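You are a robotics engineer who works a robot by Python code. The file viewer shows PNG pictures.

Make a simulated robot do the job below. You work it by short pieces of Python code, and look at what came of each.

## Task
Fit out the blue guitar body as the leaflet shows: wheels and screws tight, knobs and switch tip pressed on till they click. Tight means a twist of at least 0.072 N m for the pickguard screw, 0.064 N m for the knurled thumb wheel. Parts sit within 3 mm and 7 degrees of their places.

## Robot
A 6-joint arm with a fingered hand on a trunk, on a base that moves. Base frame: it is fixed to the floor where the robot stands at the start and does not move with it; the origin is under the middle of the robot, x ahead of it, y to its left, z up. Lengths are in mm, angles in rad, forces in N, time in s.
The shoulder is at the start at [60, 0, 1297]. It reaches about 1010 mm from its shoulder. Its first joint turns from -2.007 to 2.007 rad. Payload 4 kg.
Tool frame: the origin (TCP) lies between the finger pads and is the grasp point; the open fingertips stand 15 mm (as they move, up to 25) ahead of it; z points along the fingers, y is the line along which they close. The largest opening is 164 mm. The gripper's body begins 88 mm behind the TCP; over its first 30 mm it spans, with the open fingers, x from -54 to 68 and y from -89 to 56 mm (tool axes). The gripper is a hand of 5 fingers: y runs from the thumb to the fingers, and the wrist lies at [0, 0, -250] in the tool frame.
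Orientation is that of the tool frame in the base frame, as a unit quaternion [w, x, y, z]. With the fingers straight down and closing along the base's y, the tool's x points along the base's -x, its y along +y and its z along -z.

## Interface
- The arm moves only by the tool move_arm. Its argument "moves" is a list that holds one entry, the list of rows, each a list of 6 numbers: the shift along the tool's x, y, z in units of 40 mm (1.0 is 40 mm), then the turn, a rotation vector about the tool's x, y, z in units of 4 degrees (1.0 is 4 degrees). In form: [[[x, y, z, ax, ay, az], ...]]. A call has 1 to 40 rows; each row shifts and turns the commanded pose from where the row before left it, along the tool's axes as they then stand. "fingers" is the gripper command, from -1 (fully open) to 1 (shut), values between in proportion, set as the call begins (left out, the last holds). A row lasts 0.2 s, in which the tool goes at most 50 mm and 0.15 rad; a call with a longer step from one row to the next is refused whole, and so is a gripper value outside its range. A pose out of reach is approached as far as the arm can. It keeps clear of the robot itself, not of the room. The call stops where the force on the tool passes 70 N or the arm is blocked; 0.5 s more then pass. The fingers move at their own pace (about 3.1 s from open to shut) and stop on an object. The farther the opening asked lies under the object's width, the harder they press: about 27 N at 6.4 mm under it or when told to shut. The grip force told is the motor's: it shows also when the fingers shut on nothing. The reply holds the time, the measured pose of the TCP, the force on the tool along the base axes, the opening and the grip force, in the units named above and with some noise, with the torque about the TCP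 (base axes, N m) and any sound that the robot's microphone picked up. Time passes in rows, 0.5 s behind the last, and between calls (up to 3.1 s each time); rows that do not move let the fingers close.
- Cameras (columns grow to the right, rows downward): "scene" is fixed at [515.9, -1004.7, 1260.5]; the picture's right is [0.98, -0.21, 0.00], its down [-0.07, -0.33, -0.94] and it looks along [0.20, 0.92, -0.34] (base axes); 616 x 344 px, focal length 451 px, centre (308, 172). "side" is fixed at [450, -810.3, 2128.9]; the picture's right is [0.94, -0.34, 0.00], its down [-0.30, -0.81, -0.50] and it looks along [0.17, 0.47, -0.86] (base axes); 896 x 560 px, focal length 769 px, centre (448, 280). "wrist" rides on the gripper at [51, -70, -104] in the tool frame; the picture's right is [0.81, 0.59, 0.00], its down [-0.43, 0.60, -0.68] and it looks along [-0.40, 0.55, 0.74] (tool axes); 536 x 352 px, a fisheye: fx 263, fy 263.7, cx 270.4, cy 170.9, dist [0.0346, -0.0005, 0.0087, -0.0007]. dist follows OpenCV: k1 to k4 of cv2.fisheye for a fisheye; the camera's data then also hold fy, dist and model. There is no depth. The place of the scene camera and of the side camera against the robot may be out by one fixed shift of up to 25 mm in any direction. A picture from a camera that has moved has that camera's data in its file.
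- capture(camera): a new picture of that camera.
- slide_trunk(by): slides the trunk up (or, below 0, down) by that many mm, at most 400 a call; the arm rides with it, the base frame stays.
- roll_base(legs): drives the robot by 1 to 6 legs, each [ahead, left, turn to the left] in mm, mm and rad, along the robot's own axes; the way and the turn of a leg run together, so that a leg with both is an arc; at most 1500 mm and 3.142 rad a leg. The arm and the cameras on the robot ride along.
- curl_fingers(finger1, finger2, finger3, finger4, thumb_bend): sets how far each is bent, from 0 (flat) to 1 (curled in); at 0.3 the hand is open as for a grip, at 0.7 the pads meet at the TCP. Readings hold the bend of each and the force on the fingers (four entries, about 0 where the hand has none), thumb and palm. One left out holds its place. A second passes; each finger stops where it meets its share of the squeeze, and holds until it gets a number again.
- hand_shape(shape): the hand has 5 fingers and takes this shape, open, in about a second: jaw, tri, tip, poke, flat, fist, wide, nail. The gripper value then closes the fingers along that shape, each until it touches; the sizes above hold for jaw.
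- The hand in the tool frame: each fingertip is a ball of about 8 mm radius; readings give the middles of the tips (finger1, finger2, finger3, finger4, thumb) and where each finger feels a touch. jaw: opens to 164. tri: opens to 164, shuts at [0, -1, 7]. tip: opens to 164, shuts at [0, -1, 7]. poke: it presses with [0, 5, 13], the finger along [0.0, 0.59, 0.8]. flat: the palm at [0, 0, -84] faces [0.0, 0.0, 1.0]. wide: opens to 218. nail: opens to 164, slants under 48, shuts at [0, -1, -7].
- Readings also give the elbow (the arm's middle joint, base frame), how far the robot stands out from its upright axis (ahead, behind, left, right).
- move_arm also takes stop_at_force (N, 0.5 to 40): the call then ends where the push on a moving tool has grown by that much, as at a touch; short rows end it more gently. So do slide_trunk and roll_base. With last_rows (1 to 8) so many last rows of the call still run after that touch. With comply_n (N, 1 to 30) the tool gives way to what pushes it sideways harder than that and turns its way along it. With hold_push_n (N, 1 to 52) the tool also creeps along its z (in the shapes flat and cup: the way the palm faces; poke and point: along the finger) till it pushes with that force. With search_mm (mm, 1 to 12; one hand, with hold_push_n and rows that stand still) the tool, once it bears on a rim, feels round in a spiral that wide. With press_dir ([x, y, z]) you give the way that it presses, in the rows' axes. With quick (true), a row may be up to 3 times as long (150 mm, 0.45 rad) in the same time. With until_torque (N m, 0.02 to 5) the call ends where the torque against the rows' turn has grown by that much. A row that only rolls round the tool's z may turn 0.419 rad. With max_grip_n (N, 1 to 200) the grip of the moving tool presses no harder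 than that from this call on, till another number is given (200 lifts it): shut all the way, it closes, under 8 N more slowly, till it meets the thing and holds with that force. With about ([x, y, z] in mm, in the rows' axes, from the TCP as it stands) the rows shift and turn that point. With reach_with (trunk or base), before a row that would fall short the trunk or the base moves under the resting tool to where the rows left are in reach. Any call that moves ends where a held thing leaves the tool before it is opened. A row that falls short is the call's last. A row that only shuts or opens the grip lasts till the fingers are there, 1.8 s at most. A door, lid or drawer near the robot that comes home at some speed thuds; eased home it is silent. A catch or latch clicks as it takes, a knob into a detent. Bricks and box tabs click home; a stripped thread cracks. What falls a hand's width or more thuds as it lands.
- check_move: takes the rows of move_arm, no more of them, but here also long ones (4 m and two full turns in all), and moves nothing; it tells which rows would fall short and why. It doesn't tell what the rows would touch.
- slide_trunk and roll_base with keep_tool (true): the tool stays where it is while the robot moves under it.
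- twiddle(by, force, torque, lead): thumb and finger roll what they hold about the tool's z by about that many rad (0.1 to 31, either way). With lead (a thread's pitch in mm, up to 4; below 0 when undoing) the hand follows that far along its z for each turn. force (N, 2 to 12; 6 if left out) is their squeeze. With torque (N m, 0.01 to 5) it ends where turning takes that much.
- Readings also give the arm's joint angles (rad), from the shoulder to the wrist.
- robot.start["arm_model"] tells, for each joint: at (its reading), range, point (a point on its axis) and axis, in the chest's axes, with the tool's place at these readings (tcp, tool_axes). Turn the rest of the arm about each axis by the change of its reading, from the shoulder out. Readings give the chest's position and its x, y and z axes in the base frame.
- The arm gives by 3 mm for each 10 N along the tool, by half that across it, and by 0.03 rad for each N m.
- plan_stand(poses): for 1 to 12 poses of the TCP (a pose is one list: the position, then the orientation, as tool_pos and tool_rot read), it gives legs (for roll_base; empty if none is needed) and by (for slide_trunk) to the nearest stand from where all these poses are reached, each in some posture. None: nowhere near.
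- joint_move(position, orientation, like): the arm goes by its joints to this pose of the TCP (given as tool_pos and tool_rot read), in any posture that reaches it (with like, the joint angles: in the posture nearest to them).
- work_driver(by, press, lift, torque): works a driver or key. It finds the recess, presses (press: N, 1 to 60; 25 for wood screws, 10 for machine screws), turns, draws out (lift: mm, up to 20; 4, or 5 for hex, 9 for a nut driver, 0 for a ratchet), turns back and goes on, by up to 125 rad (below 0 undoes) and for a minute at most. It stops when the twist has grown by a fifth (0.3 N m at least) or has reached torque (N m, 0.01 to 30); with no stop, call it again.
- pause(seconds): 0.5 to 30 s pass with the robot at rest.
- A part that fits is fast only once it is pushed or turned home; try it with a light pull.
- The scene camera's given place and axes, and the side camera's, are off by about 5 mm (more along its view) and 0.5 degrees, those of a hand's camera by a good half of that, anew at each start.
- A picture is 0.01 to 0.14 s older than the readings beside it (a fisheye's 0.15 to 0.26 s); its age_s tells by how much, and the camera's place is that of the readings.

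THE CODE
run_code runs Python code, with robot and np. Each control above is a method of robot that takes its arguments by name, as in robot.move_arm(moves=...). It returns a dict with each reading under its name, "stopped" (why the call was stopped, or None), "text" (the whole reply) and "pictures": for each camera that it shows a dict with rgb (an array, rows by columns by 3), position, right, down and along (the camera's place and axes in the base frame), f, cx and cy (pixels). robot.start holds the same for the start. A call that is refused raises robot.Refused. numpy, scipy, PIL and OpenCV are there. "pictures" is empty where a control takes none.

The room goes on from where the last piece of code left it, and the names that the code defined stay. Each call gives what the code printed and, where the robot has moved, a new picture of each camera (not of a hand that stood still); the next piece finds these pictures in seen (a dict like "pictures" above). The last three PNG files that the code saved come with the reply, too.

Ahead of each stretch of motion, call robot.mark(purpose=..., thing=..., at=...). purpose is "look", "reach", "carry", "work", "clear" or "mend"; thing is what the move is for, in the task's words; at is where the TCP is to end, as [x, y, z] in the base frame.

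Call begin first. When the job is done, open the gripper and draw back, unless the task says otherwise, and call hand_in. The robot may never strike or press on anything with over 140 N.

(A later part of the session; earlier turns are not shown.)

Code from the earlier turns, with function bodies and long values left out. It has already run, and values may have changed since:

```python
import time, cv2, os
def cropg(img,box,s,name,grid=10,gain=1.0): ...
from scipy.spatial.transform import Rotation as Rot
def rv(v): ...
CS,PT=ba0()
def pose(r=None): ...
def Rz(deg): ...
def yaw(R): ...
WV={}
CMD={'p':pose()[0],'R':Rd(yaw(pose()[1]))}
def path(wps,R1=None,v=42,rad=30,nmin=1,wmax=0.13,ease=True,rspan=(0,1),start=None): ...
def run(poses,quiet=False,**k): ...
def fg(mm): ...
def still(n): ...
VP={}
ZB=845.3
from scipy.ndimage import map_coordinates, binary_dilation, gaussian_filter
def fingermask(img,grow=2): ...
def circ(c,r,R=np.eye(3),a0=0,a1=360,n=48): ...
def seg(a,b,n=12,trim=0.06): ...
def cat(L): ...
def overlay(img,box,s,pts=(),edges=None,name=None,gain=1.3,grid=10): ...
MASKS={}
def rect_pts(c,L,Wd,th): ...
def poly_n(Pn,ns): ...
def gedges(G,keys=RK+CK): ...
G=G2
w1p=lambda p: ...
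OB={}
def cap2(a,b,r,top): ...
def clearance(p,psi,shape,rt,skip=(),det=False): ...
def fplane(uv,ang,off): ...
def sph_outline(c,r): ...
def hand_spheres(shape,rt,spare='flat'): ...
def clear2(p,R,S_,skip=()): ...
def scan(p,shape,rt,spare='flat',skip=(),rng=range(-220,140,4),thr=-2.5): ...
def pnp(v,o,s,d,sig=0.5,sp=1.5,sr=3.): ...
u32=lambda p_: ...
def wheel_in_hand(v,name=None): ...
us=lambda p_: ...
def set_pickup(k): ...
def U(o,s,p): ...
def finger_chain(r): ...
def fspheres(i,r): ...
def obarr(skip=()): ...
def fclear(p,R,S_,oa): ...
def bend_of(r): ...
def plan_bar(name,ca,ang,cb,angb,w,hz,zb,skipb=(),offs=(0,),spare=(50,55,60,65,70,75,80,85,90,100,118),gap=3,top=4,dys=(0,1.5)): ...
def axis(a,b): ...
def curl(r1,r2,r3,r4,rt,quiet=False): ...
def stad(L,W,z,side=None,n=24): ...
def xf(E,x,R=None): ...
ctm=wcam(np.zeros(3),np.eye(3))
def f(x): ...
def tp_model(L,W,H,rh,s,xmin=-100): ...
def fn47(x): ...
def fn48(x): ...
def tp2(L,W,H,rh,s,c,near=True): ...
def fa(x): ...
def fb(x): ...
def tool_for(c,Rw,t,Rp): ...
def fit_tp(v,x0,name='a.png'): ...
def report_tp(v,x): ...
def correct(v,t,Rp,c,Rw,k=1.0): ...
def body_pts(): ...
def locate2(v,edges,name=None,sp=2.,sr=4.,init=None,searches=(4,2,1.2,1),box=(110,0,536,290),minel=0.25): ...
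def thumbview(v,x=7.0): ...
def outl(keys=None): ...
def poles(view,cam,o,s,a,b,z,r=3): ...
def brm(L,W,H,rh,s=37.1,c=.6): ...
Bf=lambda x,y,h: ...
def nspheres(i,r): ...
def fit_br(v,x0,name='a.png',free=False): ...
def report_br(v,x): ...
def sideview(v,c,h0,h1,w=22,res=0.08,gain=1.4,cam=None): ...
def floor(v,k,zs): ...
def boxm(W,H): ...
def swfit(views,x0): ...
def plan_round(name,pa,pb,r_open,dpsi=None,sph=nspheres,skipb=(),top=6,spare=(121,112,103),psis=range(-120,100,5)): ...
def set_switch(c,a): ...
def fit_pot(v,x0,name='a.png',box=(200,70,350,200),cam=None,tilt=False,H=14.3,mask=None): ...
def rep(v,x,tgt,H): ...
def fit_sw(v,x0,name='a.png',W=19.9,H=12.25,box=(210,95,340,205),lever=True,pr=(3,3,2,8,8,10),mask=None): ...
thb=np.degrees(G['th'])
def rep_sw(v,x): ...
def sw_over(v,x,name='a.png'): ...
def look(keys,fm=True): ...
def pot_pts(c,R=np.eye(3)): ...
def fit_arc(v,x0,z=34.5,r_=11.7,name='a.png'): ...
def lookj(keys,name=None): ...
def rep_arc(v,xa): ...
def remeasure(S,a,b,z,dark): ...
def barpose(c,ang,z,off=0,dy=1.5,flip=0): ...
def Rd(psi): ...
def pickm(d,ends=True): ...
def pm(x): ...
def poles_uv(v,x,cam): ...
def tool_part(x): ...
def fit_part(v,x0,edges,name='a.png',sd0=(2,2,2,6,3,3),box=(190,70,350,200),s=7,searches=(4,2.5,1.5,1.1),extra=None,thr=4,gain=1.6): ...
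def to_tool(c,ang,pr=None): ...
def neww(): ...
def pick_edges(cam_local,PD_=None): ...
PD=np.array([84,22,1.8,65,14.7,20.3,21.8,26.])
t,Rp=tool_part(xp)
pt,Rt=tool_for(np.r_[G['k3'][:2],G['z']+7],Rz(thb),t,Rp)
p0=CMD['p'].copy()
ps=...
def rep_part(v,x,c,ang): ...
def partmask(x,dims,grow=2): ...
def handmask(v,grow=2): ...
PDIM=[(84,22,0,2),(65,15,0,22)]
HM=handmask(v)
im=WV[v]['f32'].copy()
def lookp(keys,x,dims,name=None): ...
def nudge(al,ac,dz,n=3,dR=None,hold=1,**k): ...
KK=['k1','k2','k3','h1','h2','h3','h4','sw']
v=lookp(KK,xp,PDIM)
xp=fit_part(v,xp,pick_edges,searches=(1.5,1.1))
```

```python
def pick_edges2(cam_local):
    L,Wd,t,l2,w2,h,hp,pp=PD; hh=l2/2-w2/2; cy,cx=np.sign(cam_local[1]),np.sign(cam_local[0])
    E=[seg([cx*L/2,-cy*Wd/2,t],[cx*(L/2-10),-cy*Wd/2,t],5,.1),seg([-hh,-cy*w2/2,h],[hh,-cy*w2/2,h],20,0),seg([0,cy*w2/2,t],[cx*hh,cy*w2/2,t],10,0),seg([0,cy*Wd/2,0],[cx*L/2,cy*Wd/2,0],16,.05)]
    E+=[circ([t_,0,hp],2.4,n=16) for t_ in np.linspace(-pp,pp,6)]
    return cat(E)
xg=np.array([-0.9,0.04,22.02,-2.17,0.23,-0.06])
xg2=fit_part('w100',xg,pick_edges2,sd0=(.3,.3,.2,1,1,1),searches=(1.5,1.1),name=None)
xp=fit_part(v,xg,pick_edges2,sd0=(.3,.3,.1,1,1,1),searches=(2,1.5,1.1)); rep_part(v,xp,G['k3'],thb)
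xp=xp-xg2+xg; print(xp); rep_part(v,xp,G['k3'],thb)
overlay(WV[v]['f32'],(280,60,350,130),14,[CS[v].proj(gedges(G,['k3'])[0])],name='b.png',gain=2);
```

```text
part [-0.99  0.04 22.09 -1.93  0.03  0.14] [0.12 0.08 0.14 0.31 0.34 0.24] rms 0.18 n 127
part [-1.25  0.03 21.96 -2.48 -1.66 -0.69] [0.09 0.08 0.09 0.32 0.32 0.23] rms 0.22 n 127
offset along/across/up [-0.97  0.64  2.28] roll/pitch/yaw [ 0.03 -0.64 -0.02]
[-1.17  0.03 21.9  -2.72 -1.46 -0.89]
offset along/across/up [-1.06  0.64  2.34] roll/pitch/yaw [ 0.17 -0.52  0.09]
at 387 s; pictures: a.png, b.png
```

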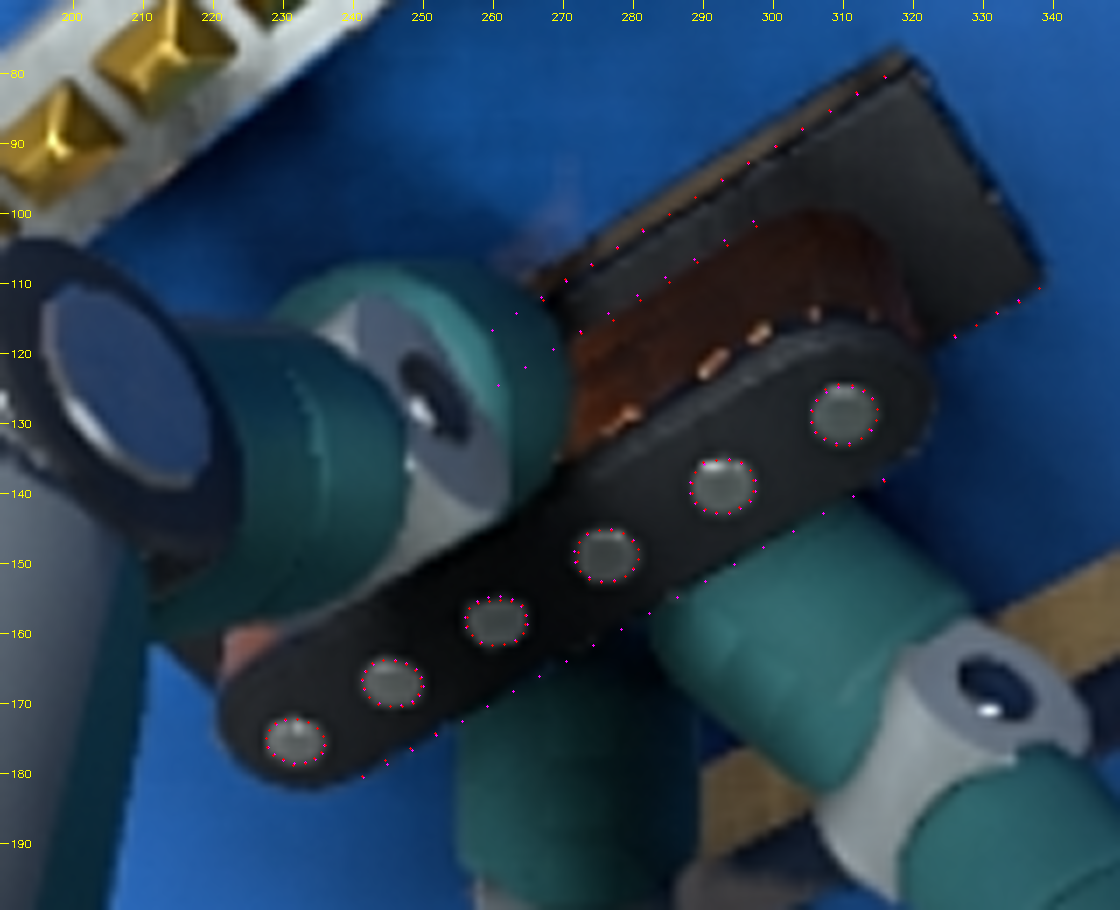

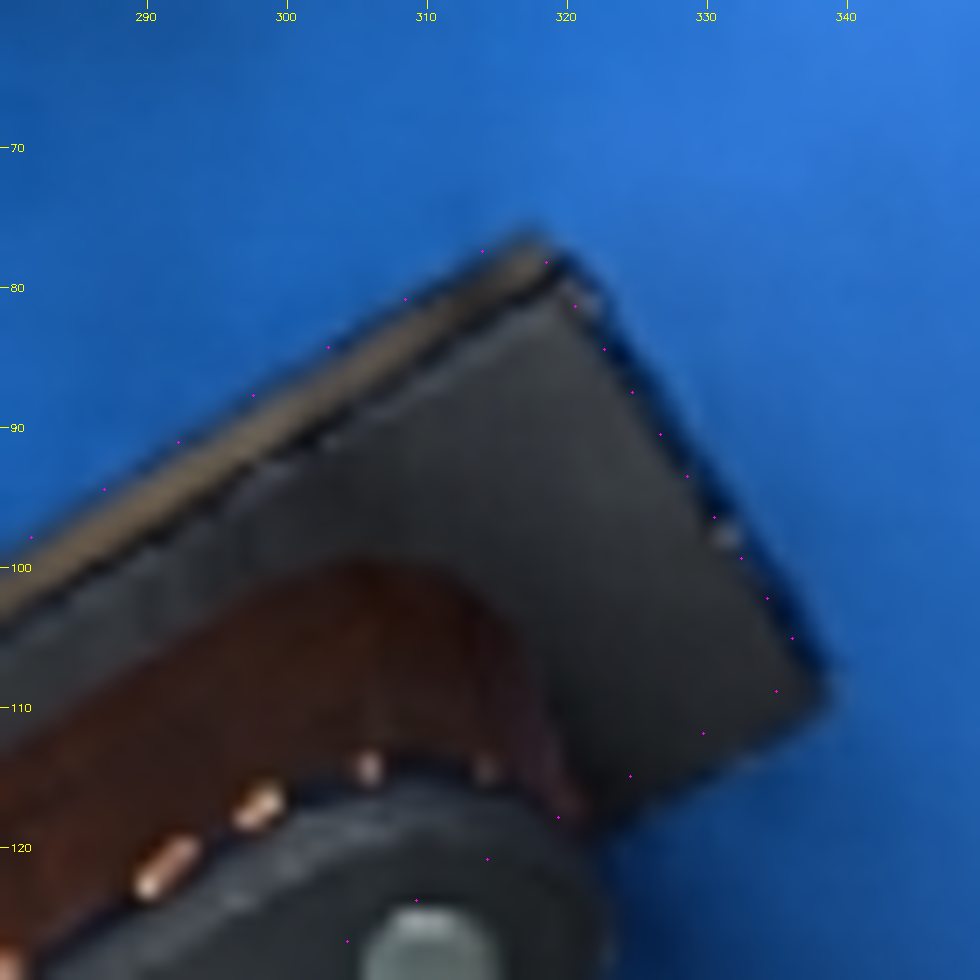

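```python
def sink(al,ac,dz,step=1.0,f=2.5,pre=2,z1=-0.6):
    p1=CMD['p']+Rz(thb)@[al,ac,0]; R_=CMD['R']; p0=CMD['p'].copy()
    ps=[(p0+(p1-p0)*(k+1)/pre+[0,0,z1*(k+1)/pre],R_) for k in range(pre)]
    n=int(np.ceil((abs(dz)+z1)/step)); ps+=[(p1+[0,0,z1+(dz-z1)*(k+1)/n],R_) for k in range(n)]
    return run(ps+[ps[-1]],stop_at_force=f)
r=sink(0.8,-0.5,-5.0)
v=lookp(KK,xp,PDIM); xp2=fit_part(v,xp,pick_edges2,sd0=(.5,.5,.5,2,2,2),searches=(2,1.5,1.1)); rep_part(v,xp2,G['k3'],thb)
```

```text
{'t': 388.5, 'tool_pos': [687.7, -29.3, 909.8], 'tool_rot': [-0.001, -0.123, 0.992, -0.012], 'wrist_force': [-0.4, 0.4, 0.1], 'wrist_torque': [0.02, -0.01, -0.01], 'finger_gap': 99.4, 'finger_force': 7.4, 'stopped': "stopped in row 7: the force on the tool changed by as much as was asked; the commanded pose now lies on the row's line, as far along as the tool got"}
   >> ['touch: [-, [9.0, 7.4, 7.9], [-7.0, 7.3, 5.0], -, [0.5, -8.0, 6.6]]', "joints allow a turn about the tool's z of: [4.189, -1.745]", "stopped in row 7: the force on the tool changed by as much as was asked; the commanded pose now lies on the row's line, as far along as the tool got"]
   err [0. 0. 0.] [-0.06 -0.21 -0.25] tips [[111.0, -35.5, -10.1], [8.1, 13.0, 6.7], [-8.0, 13.7, 4.5], [-110.6, -36.0, -10.5], [0.5, -13.5, 7.4]] ff [0.0, 3.5, 3.7, 0.1, 6.9, 0.1]
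locate w103 [ 0.38 -0.08 -0.92  0.3  -2.07 -2.77] [0.06 0.08 0.16 1.22 1.4  0.69] rms 0.30 n 122
part [ -2.4    0.38  21.67  -3.49 -10.27  -0.64] [0.21 0.15 0.22 0.39 0.62 0.4 ] rms 0.29 n 121
offset along/across/up [ 3.01  0.16 -2.91] roll/pitch/yaw [ 0.62 -5.72 -0.01]
at 388 s; pictures: scene, wrist, side, a.png
```

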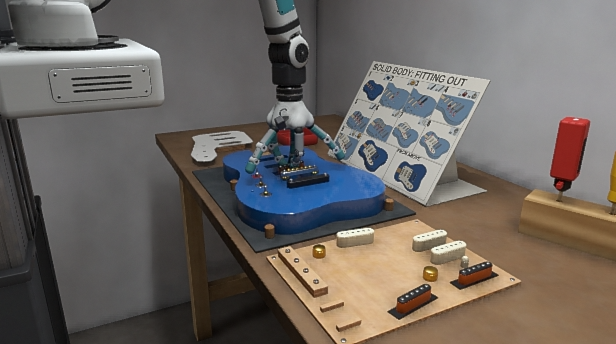

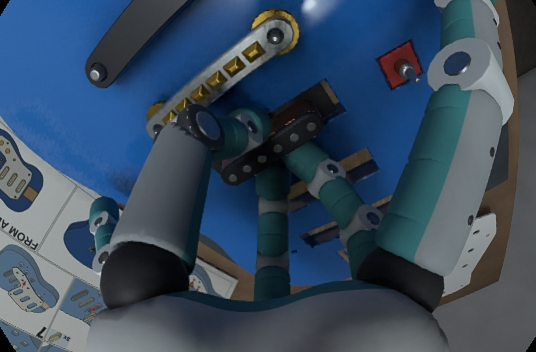

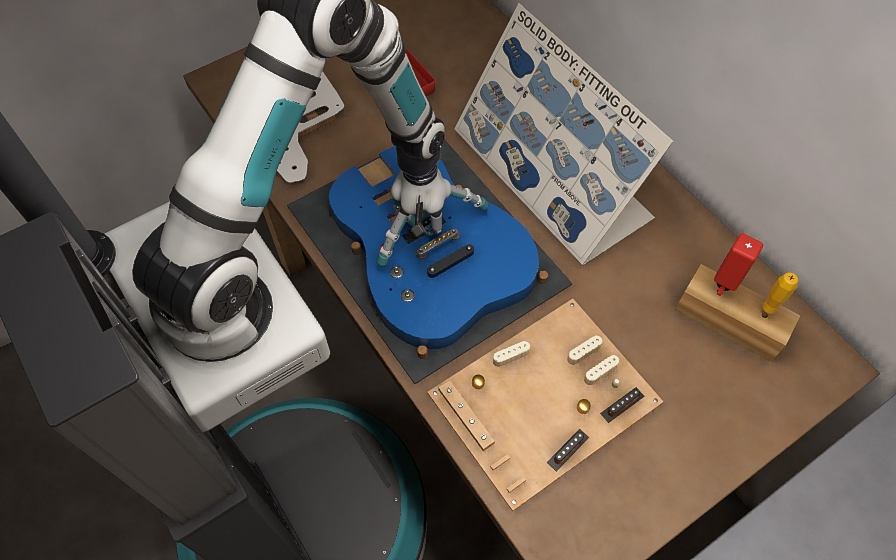

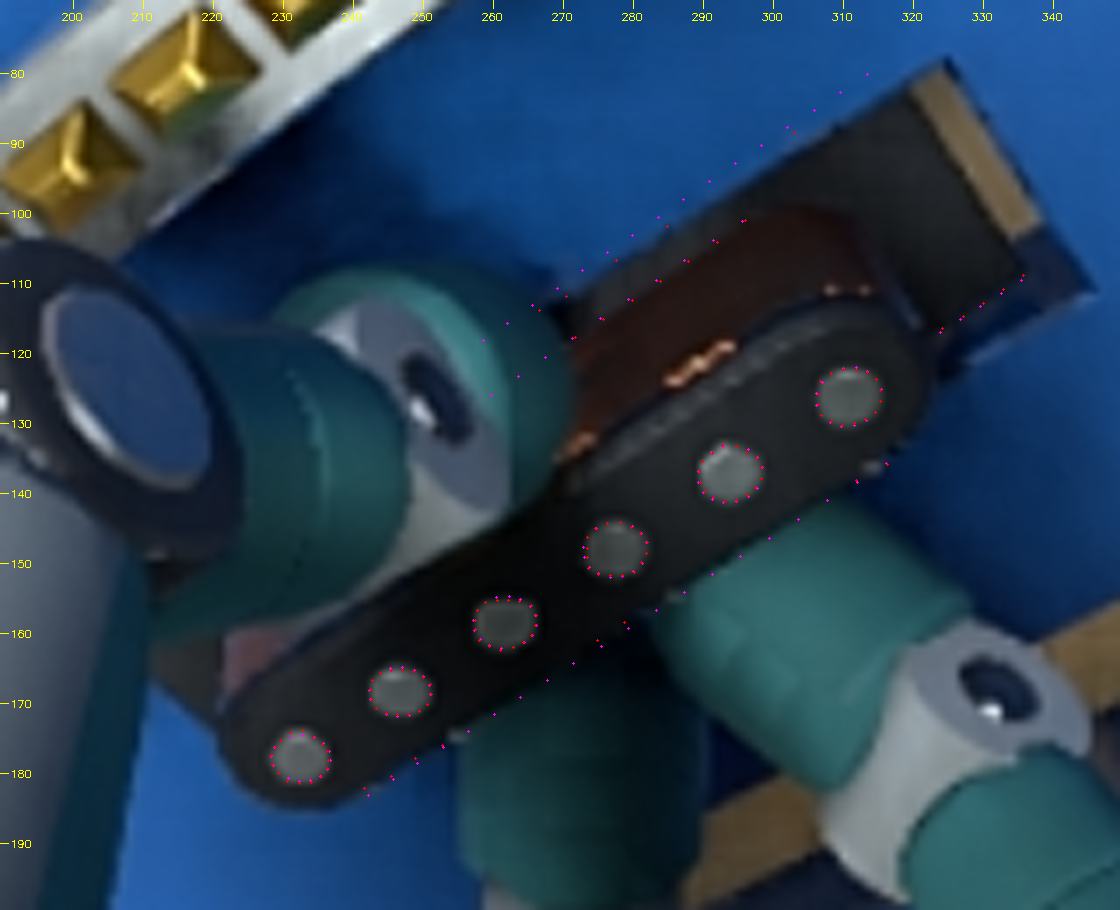

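```python
r=nudge(-2.7,0,0,n=4,hold=2,stop_at_force=3)
v=lookp(KK,xp2,PDIM); xp2=fit_part(v,xp2,pick_edges2,sd0=(.5,.5,.5,2,4,2),searches=(2,1.5,1.1)); rep_part(v,xp2,G['k3'],thb)
```

```text
{'t': 390.0, 'tool_pos': [686.1, -28.2, 909.2], 'tool_rot': [-0.002, -0.123, 0.992, -0.012], 'wrist_force': [0.0, -0.5, -1.5], 'wrist_torque': [-0.01, 0.0, 0.03], 'finger_gap': 99.4, 'finger_force': 7.5, 'stopped': None}
   >> ['mean force: [0.06, -0.26, -0.58]', 'touch: [-, [7.7, 7.3, 7.2], [-7.0, 7.1, 6.6], -, [0.4, -8.5, 6.6]]', "joints allow a turn about the tool's z of: [4.189, -1.745]"]
   err [ 1.01  1.77 -0.6 ] [-0.07 -0.09 -0.25] tips [[111.0, -35.5, -10.1], [8.1, 13.0, 6.7], [-8.0, 13.7, 4.5], [-110.6, -36.0, -10.5], [0.5, -13.5, 7.4]] ff [0.0, 3.6, 3.5, 0.0, 6.9, 0.0]
locate w104 [ 0.13 -0.72 -0.46  0.54 -3.71 -1.81] [0.07 0.08 0.16 1.27 1.4  0.75] rms 0.27 n 121
part [-2.29  0.82 22.42 -4.08 -7.01  0.08] [0.19 0.12 0.21 0.36 0.56 0.36] rms 0.24 n 129
offset along/across/up [ 1.22  1.49 -3.82] roll/pitch/yaw [ 0.96 -3.84 -0.39]
at 390 s; pictures: scene, wrist, side, a.png
```

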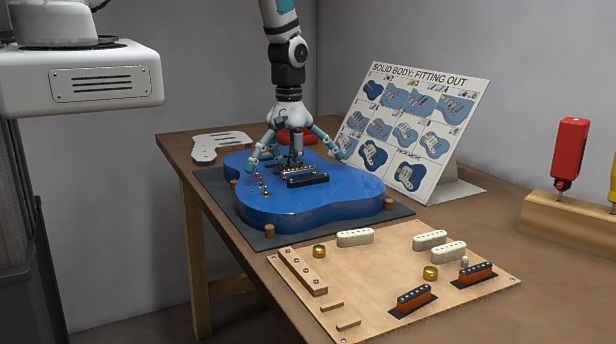

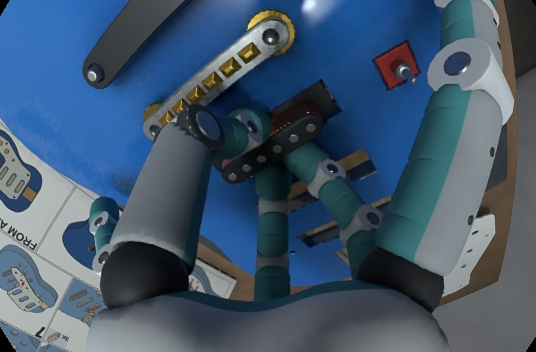

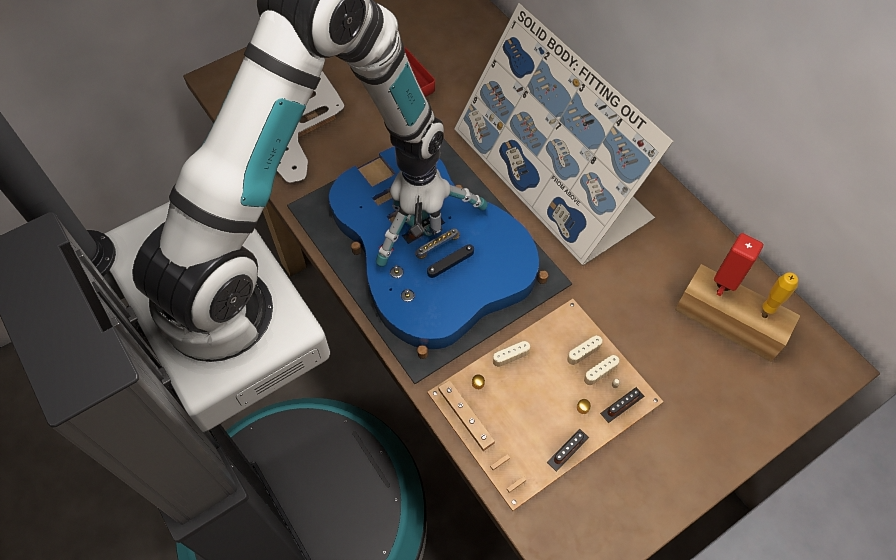

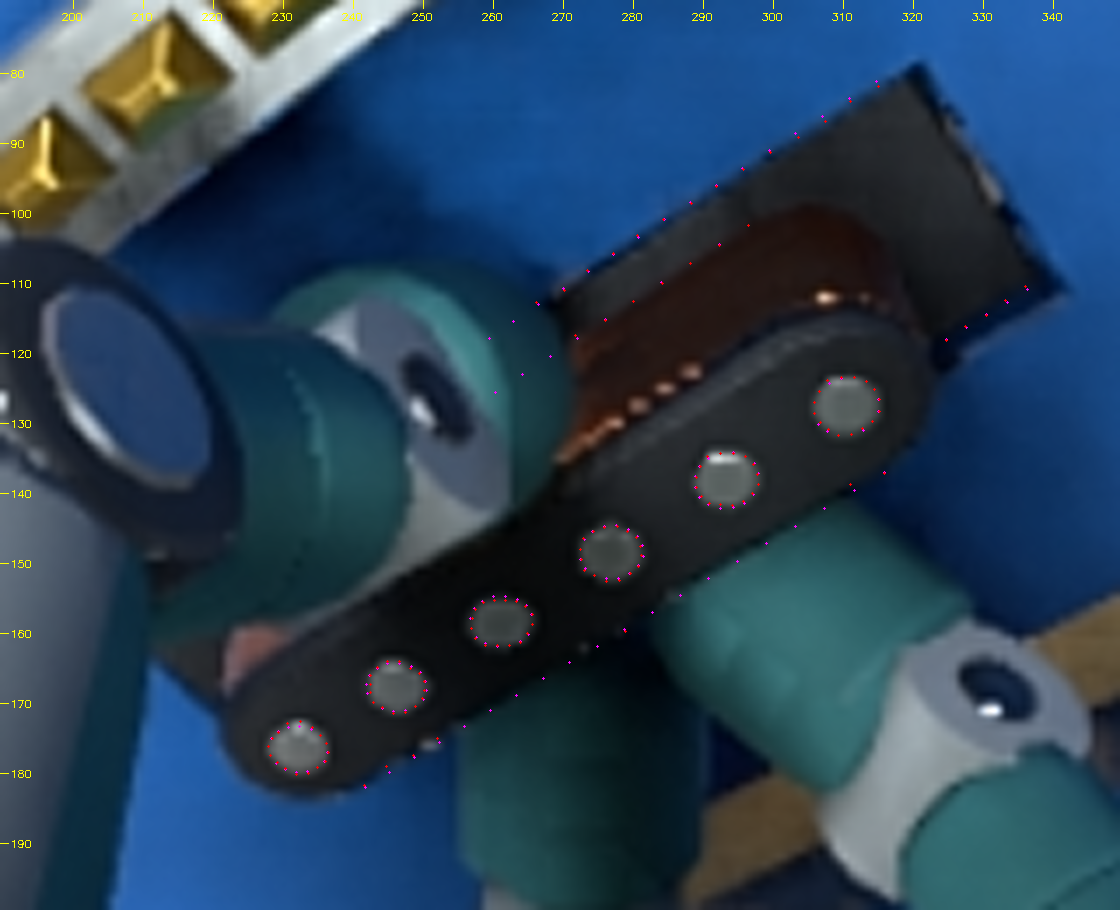

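```python
robot.mark(purpose="clear",thing="pickup (C)",at=(CMD['p']+[0,0,40]).tolist())
CMD['p']=pose()[0]+[0,-0.5,0]
r=run(still(3),fingers=fg(19))
v=neww()
def fit_world(v,c,ang,edges,name='a.png',sd0=(2,2,3,3,3,3),keys=None,**k):
    if keys:
        MASKS[v]=fingermask(WV[v]['f32'])|handmask(v)|partmask(to_tool(c,ang),PDIM); locate2(v,gedges(G,keys))
    x=fit_part(v,to_tool(c,ang,VP[v]),edges,name=name,sd0=sd0,**k); rep_part(v,x,c,ang); return x
def pick_edges3(cam_local):
    L,Wd,t,l2,w2,h,hp,pp=PD; hh=l2/2-w2/2; cy,cx=np.sign(cam_local[1]),np.sign(cam_local[0])
    E=[seg([-hh,-cy*w2/2,h],[hh,-cy*w2/2,h],20,0)]
    E+=[circ([t_,0,hp],2.4,n=16) for t_ in np.linspace(-pp,pp,6)]
    return cat(E)
x=fit_world(v,np.r_[G['k3'][:2],G['z']-12],thb,pick_edges3,keys=KK,sd0=(1,1,3,1,3,3))
```

```text
{'t': 391.3, 'tool_pos': [686.1, -28.2, 909.5], 'tool_rot': [-0.002, -0.123, 0.992, -0.012], 'wrist_force': [0.5, -0.4, -0.8], 'wrist_torque': [0.0, 0.03, 0.01], 'finger_gap': 17.9, 'finger_force': 0.0, 'stopped': None}
   >> ['mean force: [-0.03, -0.01, -0.39]', "joints allow a turn about the tool's z of: [4.189, -1.745]"]
   err [0.  0.5 0.3] [-0.07 -0.09 -0.25] tips [[112.7, -36.8, -11.2], [10.3, 14.0, 7.7], [-9.9, 14.8, 7.1], [-113.4, -36.1, -11.0], [0.3, -17.6, 7.2]] ff [0.0, 0.0, 0.0, 0.0, 0.1, 0.0]
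locate w105 [ 0.08 -0.58 -1.21  5.35 -1.36 -3.4 ] [0.07 0.07 0.11 0.93 1.36 0.73] rms 0.28 n 129
part [-1.38  0.27 32.5  -1.33 -1.77 -0.33] [0.36 0.34 0.45 0.77 0.92 0.56] rms 0.26 n 115
offset along/across/up [  0.22   1.03 -14.33] roll/pitch/yaw [-0.3  -0.76 -0.28]
at 391 s; pictures: scene, wrist, side, a.png
```

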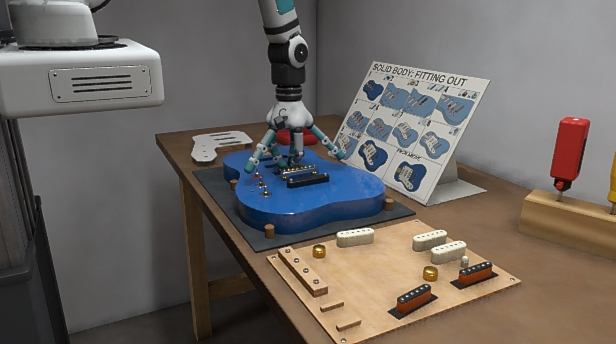

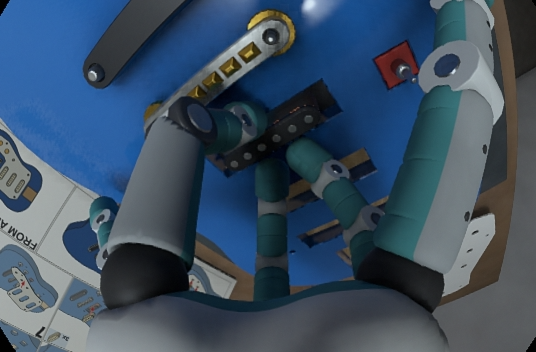

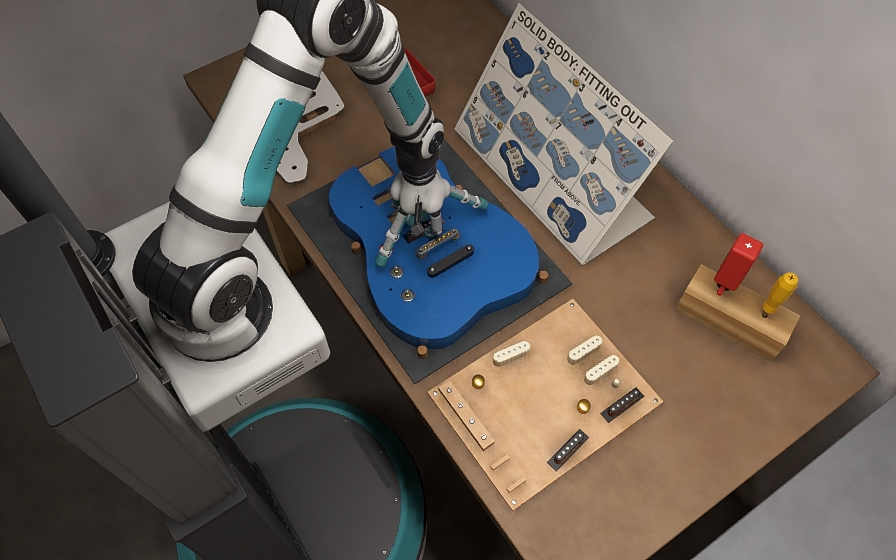

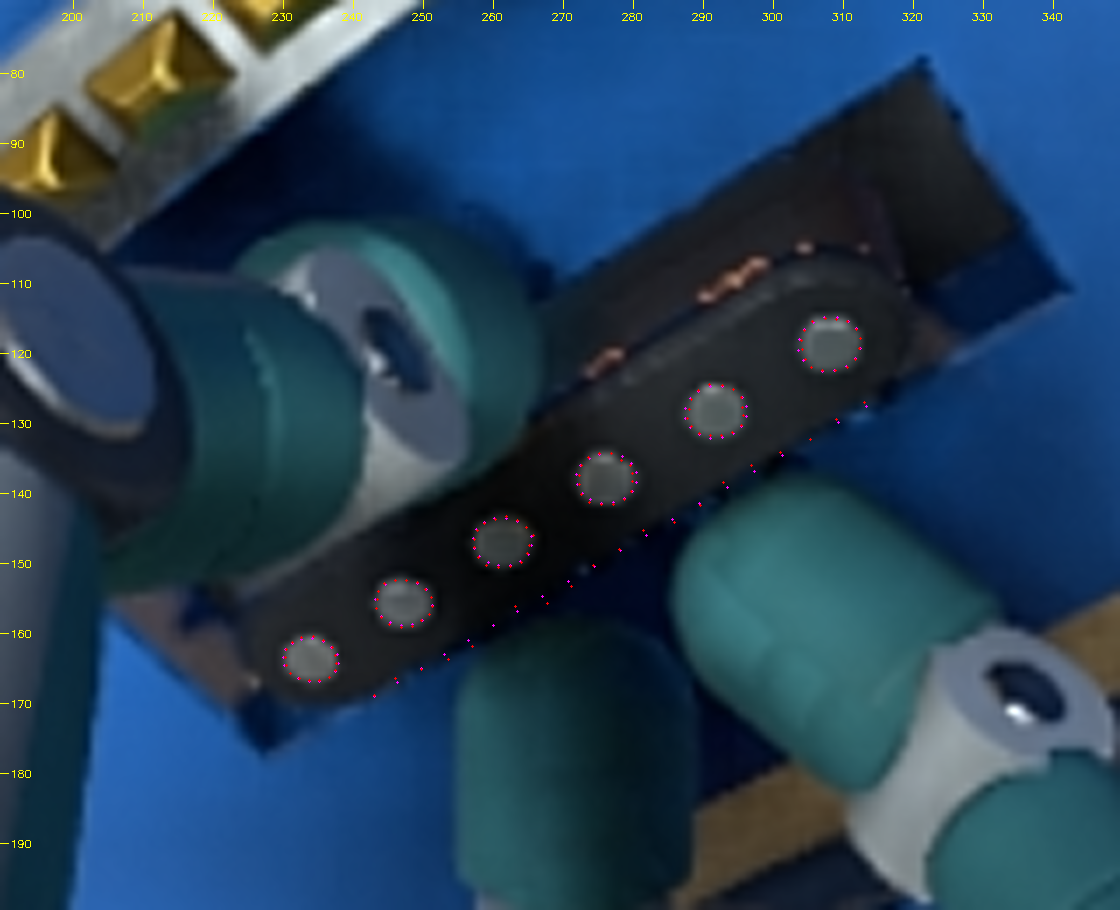

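```python
OB.pop('pickC'); 
def bar_ob(c,ang,hl,r,top): e=Rz(ang)[:2,0]; return [cap2(np.array(c[:2])-e*hl,np.array(c[:2])+e*hl,r,top)]
OB['pk3']=bar_ob(G['k3'],thb,26,7.5,900)
cA,aA=axis('pA1','pA2'); cA=cA+[-.5,0,0]
pg,Rg=barpose(cA,aA,ZB+25,dy=1.0)
p0=CMD['p'].copy(); r=run([(p0+[0,0,4],CMD['R']),(p0+[0,0,14],CMD['R'])],quiet=True) if False else None
robot.mark(purpose="reach",thing="pickup (A)",at=pg.tolist())
ps=path([np.r_[p0[:2],955],np.r_[pg[:2],950],pg+[0,0,26]],Rg,v=42,rad=30,rspan=(.15,.85))+[(pg+[0,0,22],Rg)]*2
r=run(ps[:2],quiet=True) if False else None
print(len(ps),[np.round(p[0]).tolist() for p in ps[:4]])
r=run(ps,fingers=fg(24))
v=neww(); xa=fit_part(v,to_tool(np.r_[cA[:2],ZB],aA),pick_edges,box=(190,40,350,170))
def world_of(x,pr=None):
    p,R=pr or pose(); t,Rp=tool_part(x); Rw=R@Rp; return p+R@t,np.degrees(np.arctan2(Rw[1,0],Rw[0,0])),Rw
print(world_of(xa)[:2])
```

```text
18 [[686.0, -29.0, 919.0], [687.0, -35.0, 948.0], [695.0, -74.0, 955.0], [703.0, -114.0, 954.0]]
{'t': 395.7, 'tool_pos': [773.6, -507.4, 893.5], 'tool_rot': [0.0, -0.209, 0.978, -0.001], 'wrist_force': [-0.8, -1.3, -0.5], 'wrist_torque': [-0.03, -0.04, 0.03], 'finger_gap': 22.4, 'finger_force': 0.1, 'stopped': None}
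   >> ["joints allow a turn about the tool's z of: [5.411, -0.524]"]
   err [-4.61 -0.43  1.2 ] [-0.11 -0.02 -0.16] tips [[112.7, -36.8, -11.2], [11.6, 15.3, 7.3], [-11.9, 16.3, 7.3], [-113.4, -36.1, -11.0], [0.7, -19.5, 6.9]] ff [0.0, 0.0, 0.0, 0.1, 0.0, 0.0]
part [-3.77 -0.39 48.03 -0.62 -0.16 -0.06] [0.07 0.1  0.18 0.39 0.34 0.24] rms 0.25 n 119
(array([ 777.22, -506.31,  845.47]), np.float64(24.159435593070654))
at 396 s; pictures: scene, wrist, side, a.png
```

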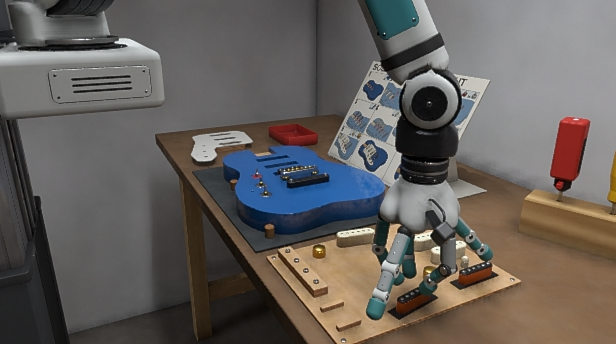

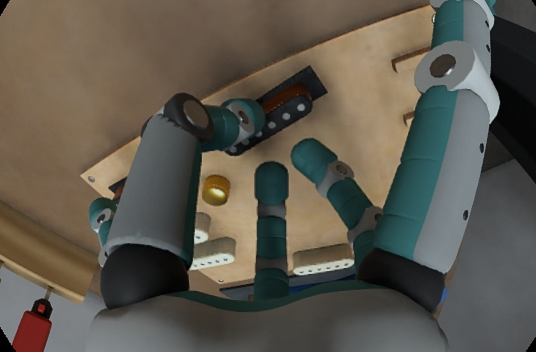

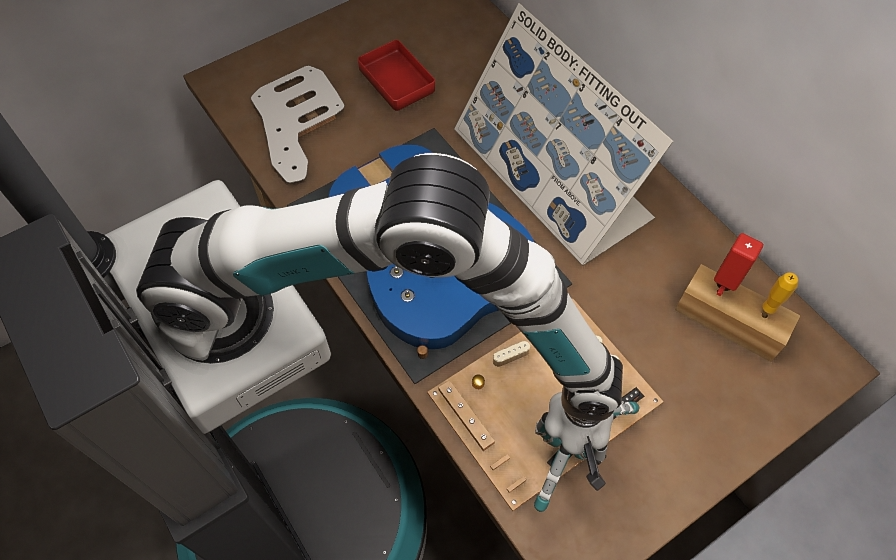

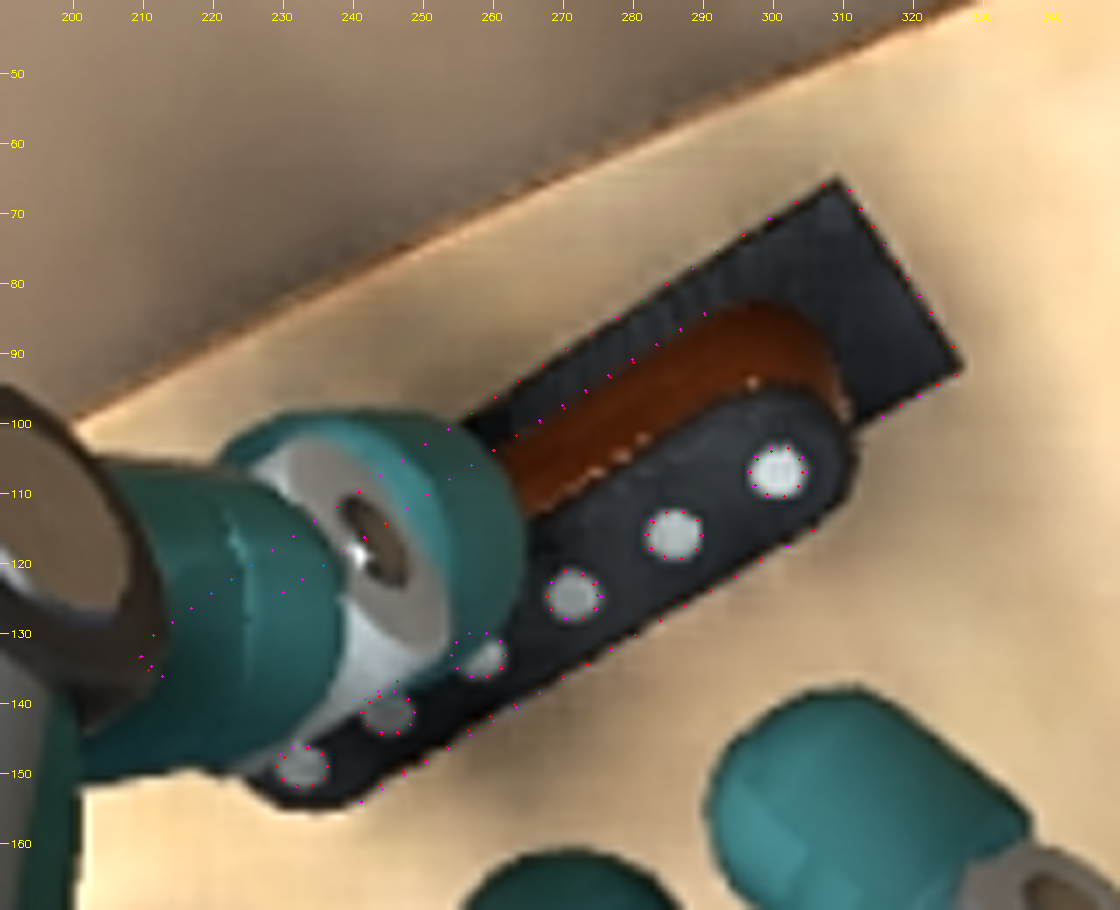

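```python
cA,aA,_=world_of(xa)
pg,Rg=barpose(cA,aA,ZB+24.3,dy=1.2)
ps=path([np.r_[pg[:2],885],pg],Rg,v=6,rad=5)
r=run(ps+[ps[-1]],fingers=fg(28))
v=neww(); xa=fit_part(v,to_tool(cA,aA),pick_edges)
```

```text
{'t': 397.4, 'tool_pos': [774.9, -508.1, 870.8], 'tool_rot': [0.0, -0.209, 0.978, -0.001], 'wrist_force': [0.2, 0.3, -0.2], 'wrist_torque': [0.05, -0.02, 0.03], 'finger_gap': 26.0, 'finger_force': 0.1, 'stopped': None}
   >> ["joints allow a turn about the tool's z of: [5.411, -0.524]"]
   err [-1.82 -2.89  1.2 ] [-0.11 -0.02 -0.03] tips [[112.7, -36.8, -11.2], [13.2, 18.4, 7.3], [-11.5, 17.4, 7.2], [-113.4, -36.1, -11.0], [0.4, -22.4, 7.0]] ff [0.0, 0.0, 0.0, 0.1, 0.1, 0.0]
part [-2.32 -1.22 23.84 -0.71 -0.18 -0.05] [0.06 0.08 0.13 0.36 0.23 0.21] rms 0.24 n 119
at 397 s; pictures: scene, wrist, side, a.png
```

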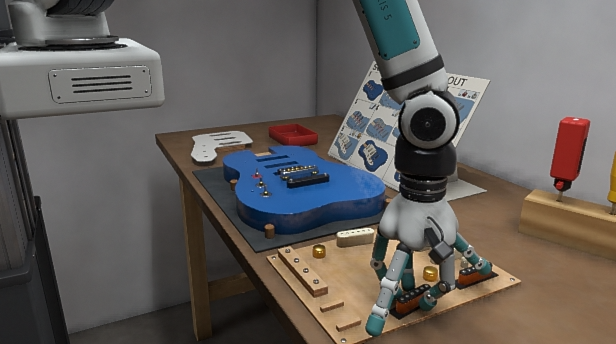

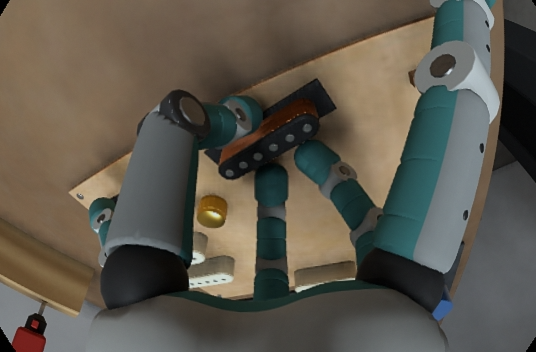

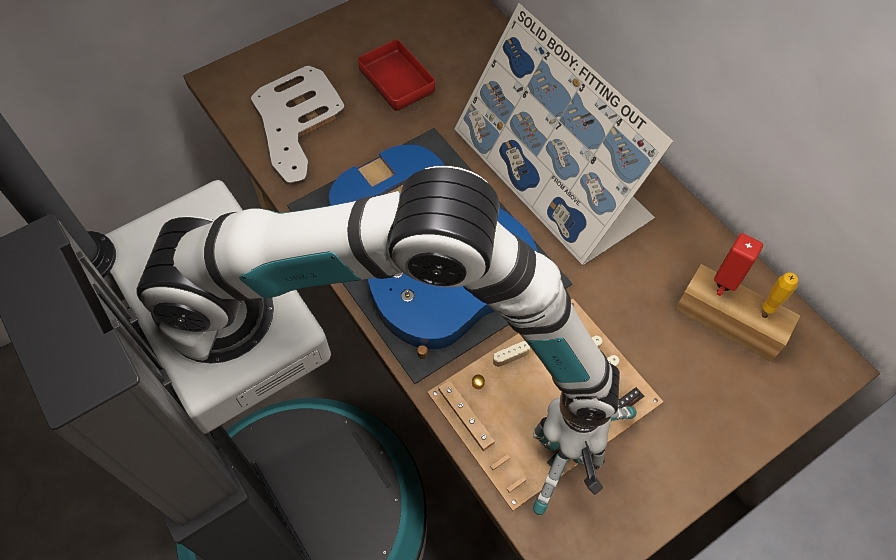

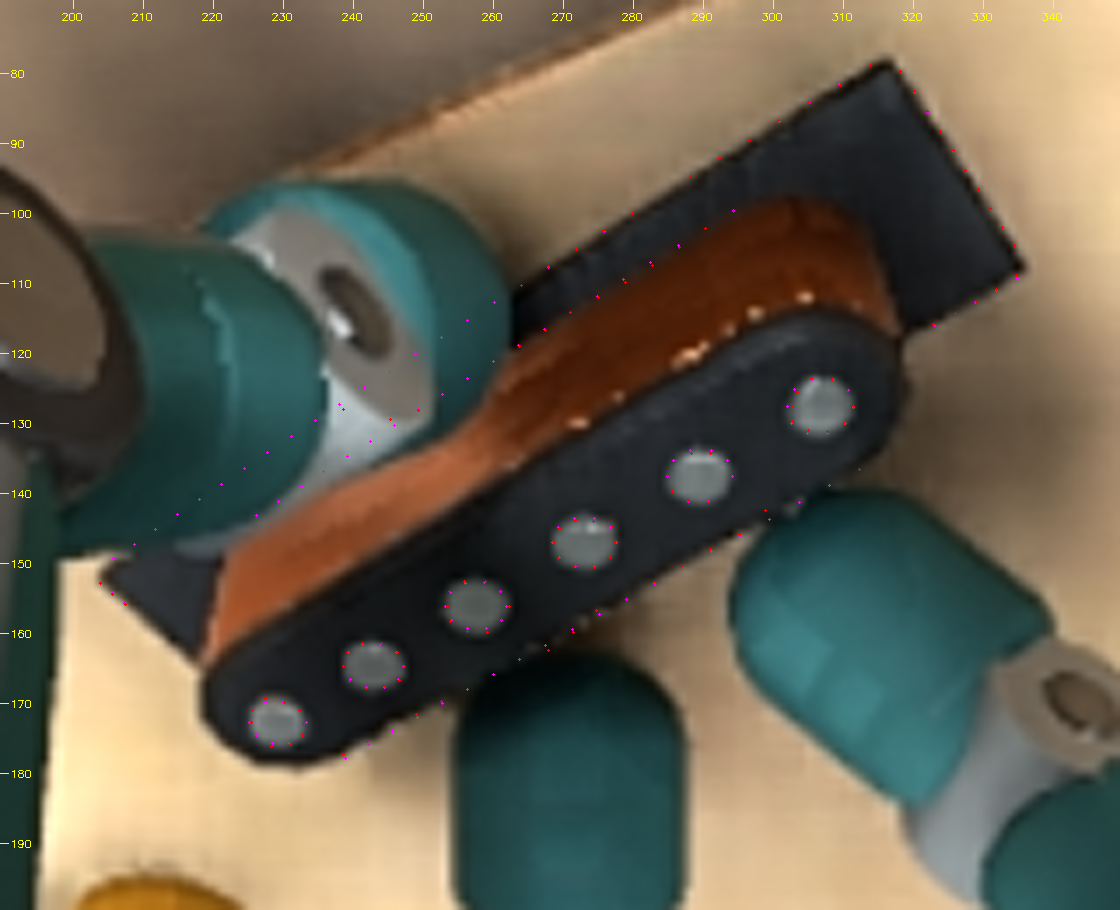

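```python
pg=CMD['p']+CMD['R']@[-1.0,0,1.0]
r=run([(pg,CMD['R'])]*6,fingers=1,max_grip_n=7)
r=curl(0,None,None,0,None)
v=neww(); xg=fit_part(v,xa+[1,1,-1,0,0,0],pick_edges); xg2=fit_part(v,xg,pick_edges2,sd0=(.3,.3,.2,1,1,1),searches=(1.5,1.1),name=None)
ok=r['finger forces'][4]>4 and np.abs(xg[3:]).max()<7
def carry_to(x,c,ang,zb,zc=958,v=36,**k):
    t,Rp=tool_part(x); pt,Rt=tool_for(np.r_[c[:2],zb],Rz(ang),t,Rp); p0=CMD['p'].copy()
    ps=path([np.r_[p0[:2],zc],np.r_[pt[:2],zc],pt+[0,0,9]],Rt,v=v,rad=28,rspan=(.15,.85))+[(pt+[0,0,4],Rt),(pt+[0,0,1],Rt),(pt,Rt),(pt,Rt)]
    return run(ps,max_grip_n=200,**k)
def refit(v,name='b.png'):
    return fit_part(v,xg2,pick_edges2,sd0=(.4,.4,.2,2,2,2),searches=(2.5,1.5,1.1),name=name)-xg2+xg
if ok:
    robot.mark(purpose="carry",thing="pickup (A)",at=[*G['k2'][:2],908])
    r=carry_to(xg,G['k2'],thb,G['z']+6)
    v=lookp(KK,xg,PDIM); xp=refit(v); rep_part(v,xp,G['k2'],thb)
```

```text
{'t': 399.1, 'tool_pos': [776.0, -506.0, 869.2], 'tool_rot': [0.0, -0.209, 0.978, -0.001], 'wrist_force': [0.5, 0.4, 1.3], 'wrist_torque': [-0.03, -0.02, -0.02], 'finger_gap': 14.6, 'finger_force': 7.2, 'stopped': None}
   >> ['mean force: [0.16, -0.13, 0.24]', 'touch: [-, [8.2, 6.2, 6.3], [-7.4, 6.0, 5.9], -, [0.1, -9.5, 6.1]]', "joints allow a turn about the tool's z of: [5.411, -0.524]"]
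   err [-1.64 -1.2   0.6 ] [-0.11 -0.02 -0.03] tips [[98.7, -32.0, 0.0], [7.9, 11.6, 5.5], [-7.9, 12.3, 6.5], [-99.9, -32.4, 0.6], [0.3, -13.8, 5.8]] ff [0.0, 3.4, 2.9, 0.0, 6.3, 0.1]
{'t': 400.0, 'tool_pos': [776.0, -506.0, 869.2], 'tool_rot': [0.0, -0.209, 0.978, -0.001], 'wrist_force': [-0.1, 0.1, -0.7], 'wrist_torque': [0.01, -0.01, 0.0], 'finger_gap': 89.8, 'finger_force': 6.8, 'stopped': None}
   >> ['mean force: [-0.1, -0.2, -0.29]', 'touch: [-, [8.0, 6.1, 6.0], [-7.4, 6.4, 6.2], -, [0.1, -8.7, 5.7]]']
   r [107.94  14.03  14.62 107.93  13.8 ] z [-2.1  5.5  6.5 -1.7  5.8] ff [0.0, 3.3, 2.9, 0.1, 6.2, 0.0] [0.14, 0.67, 0.67, 0.14, 0.66]
part [-0.84 -0.64 21.78 -1.33 -0.29 -0.98] [0.06 0.09 0.13 0.37 0.3  0.23] rms 0.24 n 106
part [-0.92 -0.6  21.84 -1.23 -0.43 -0.94] [0.12 0.09 0.14 0.33 0.35 0.25] rms 0.23 n 128
{'t': 405.7, 'tool_pos': [672.1, 20.4, 917.2], 'tool_rot': [0.002, -0.119, 0.993, -0.008], 'wrist_force': [0.4, -0.7, -1.9], 'wrist_torque': [-0.02, 0.01, 0.03], 'finger_gap': 98.0, 'finger_force': 6.1, 'stopped': None}
   >> ['touch: [-, [8.1, 6.0, 6.3], [-7.8, 5.4, 6.4], -, [-0.2, -9.3, 6.4]]', "joints allow a turn about the tool's z of: [4.014, -1.92]"]
   err [-1.   -2.68 -0.68] [-0.11 -0.31 -0.19] tips [[111.0, -36.1, -7.1], [7.9, 11.6, 5.5], [-7.9, 12.3, 6.5], [-111.0, -36.3, -9.3], [0.3, -13.8, 5.8]] ff [0.0, 3.4, 3.0, 0.1, 6.2, 0.1]
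locate w109 [ 2.1   0.54  0.66  4.92  1.38 -1.55] [0.06 0.05 0.08 1.35 1.39 0.67] rms 0.25 n 105
part [-1.01 -0.8  21.73 -1.19 -0.21 -1.67] [0.14 0.1  0.15 0.36 0.41 0.28] rms 0.26 n 128
offset along/across/up [ 0.72 -2.52  6.09] roll/pitch/yaw [ 0.09 -0.14  0.14]
at 406 s; pictures: scene, wrist, side, a.png, b.png
```

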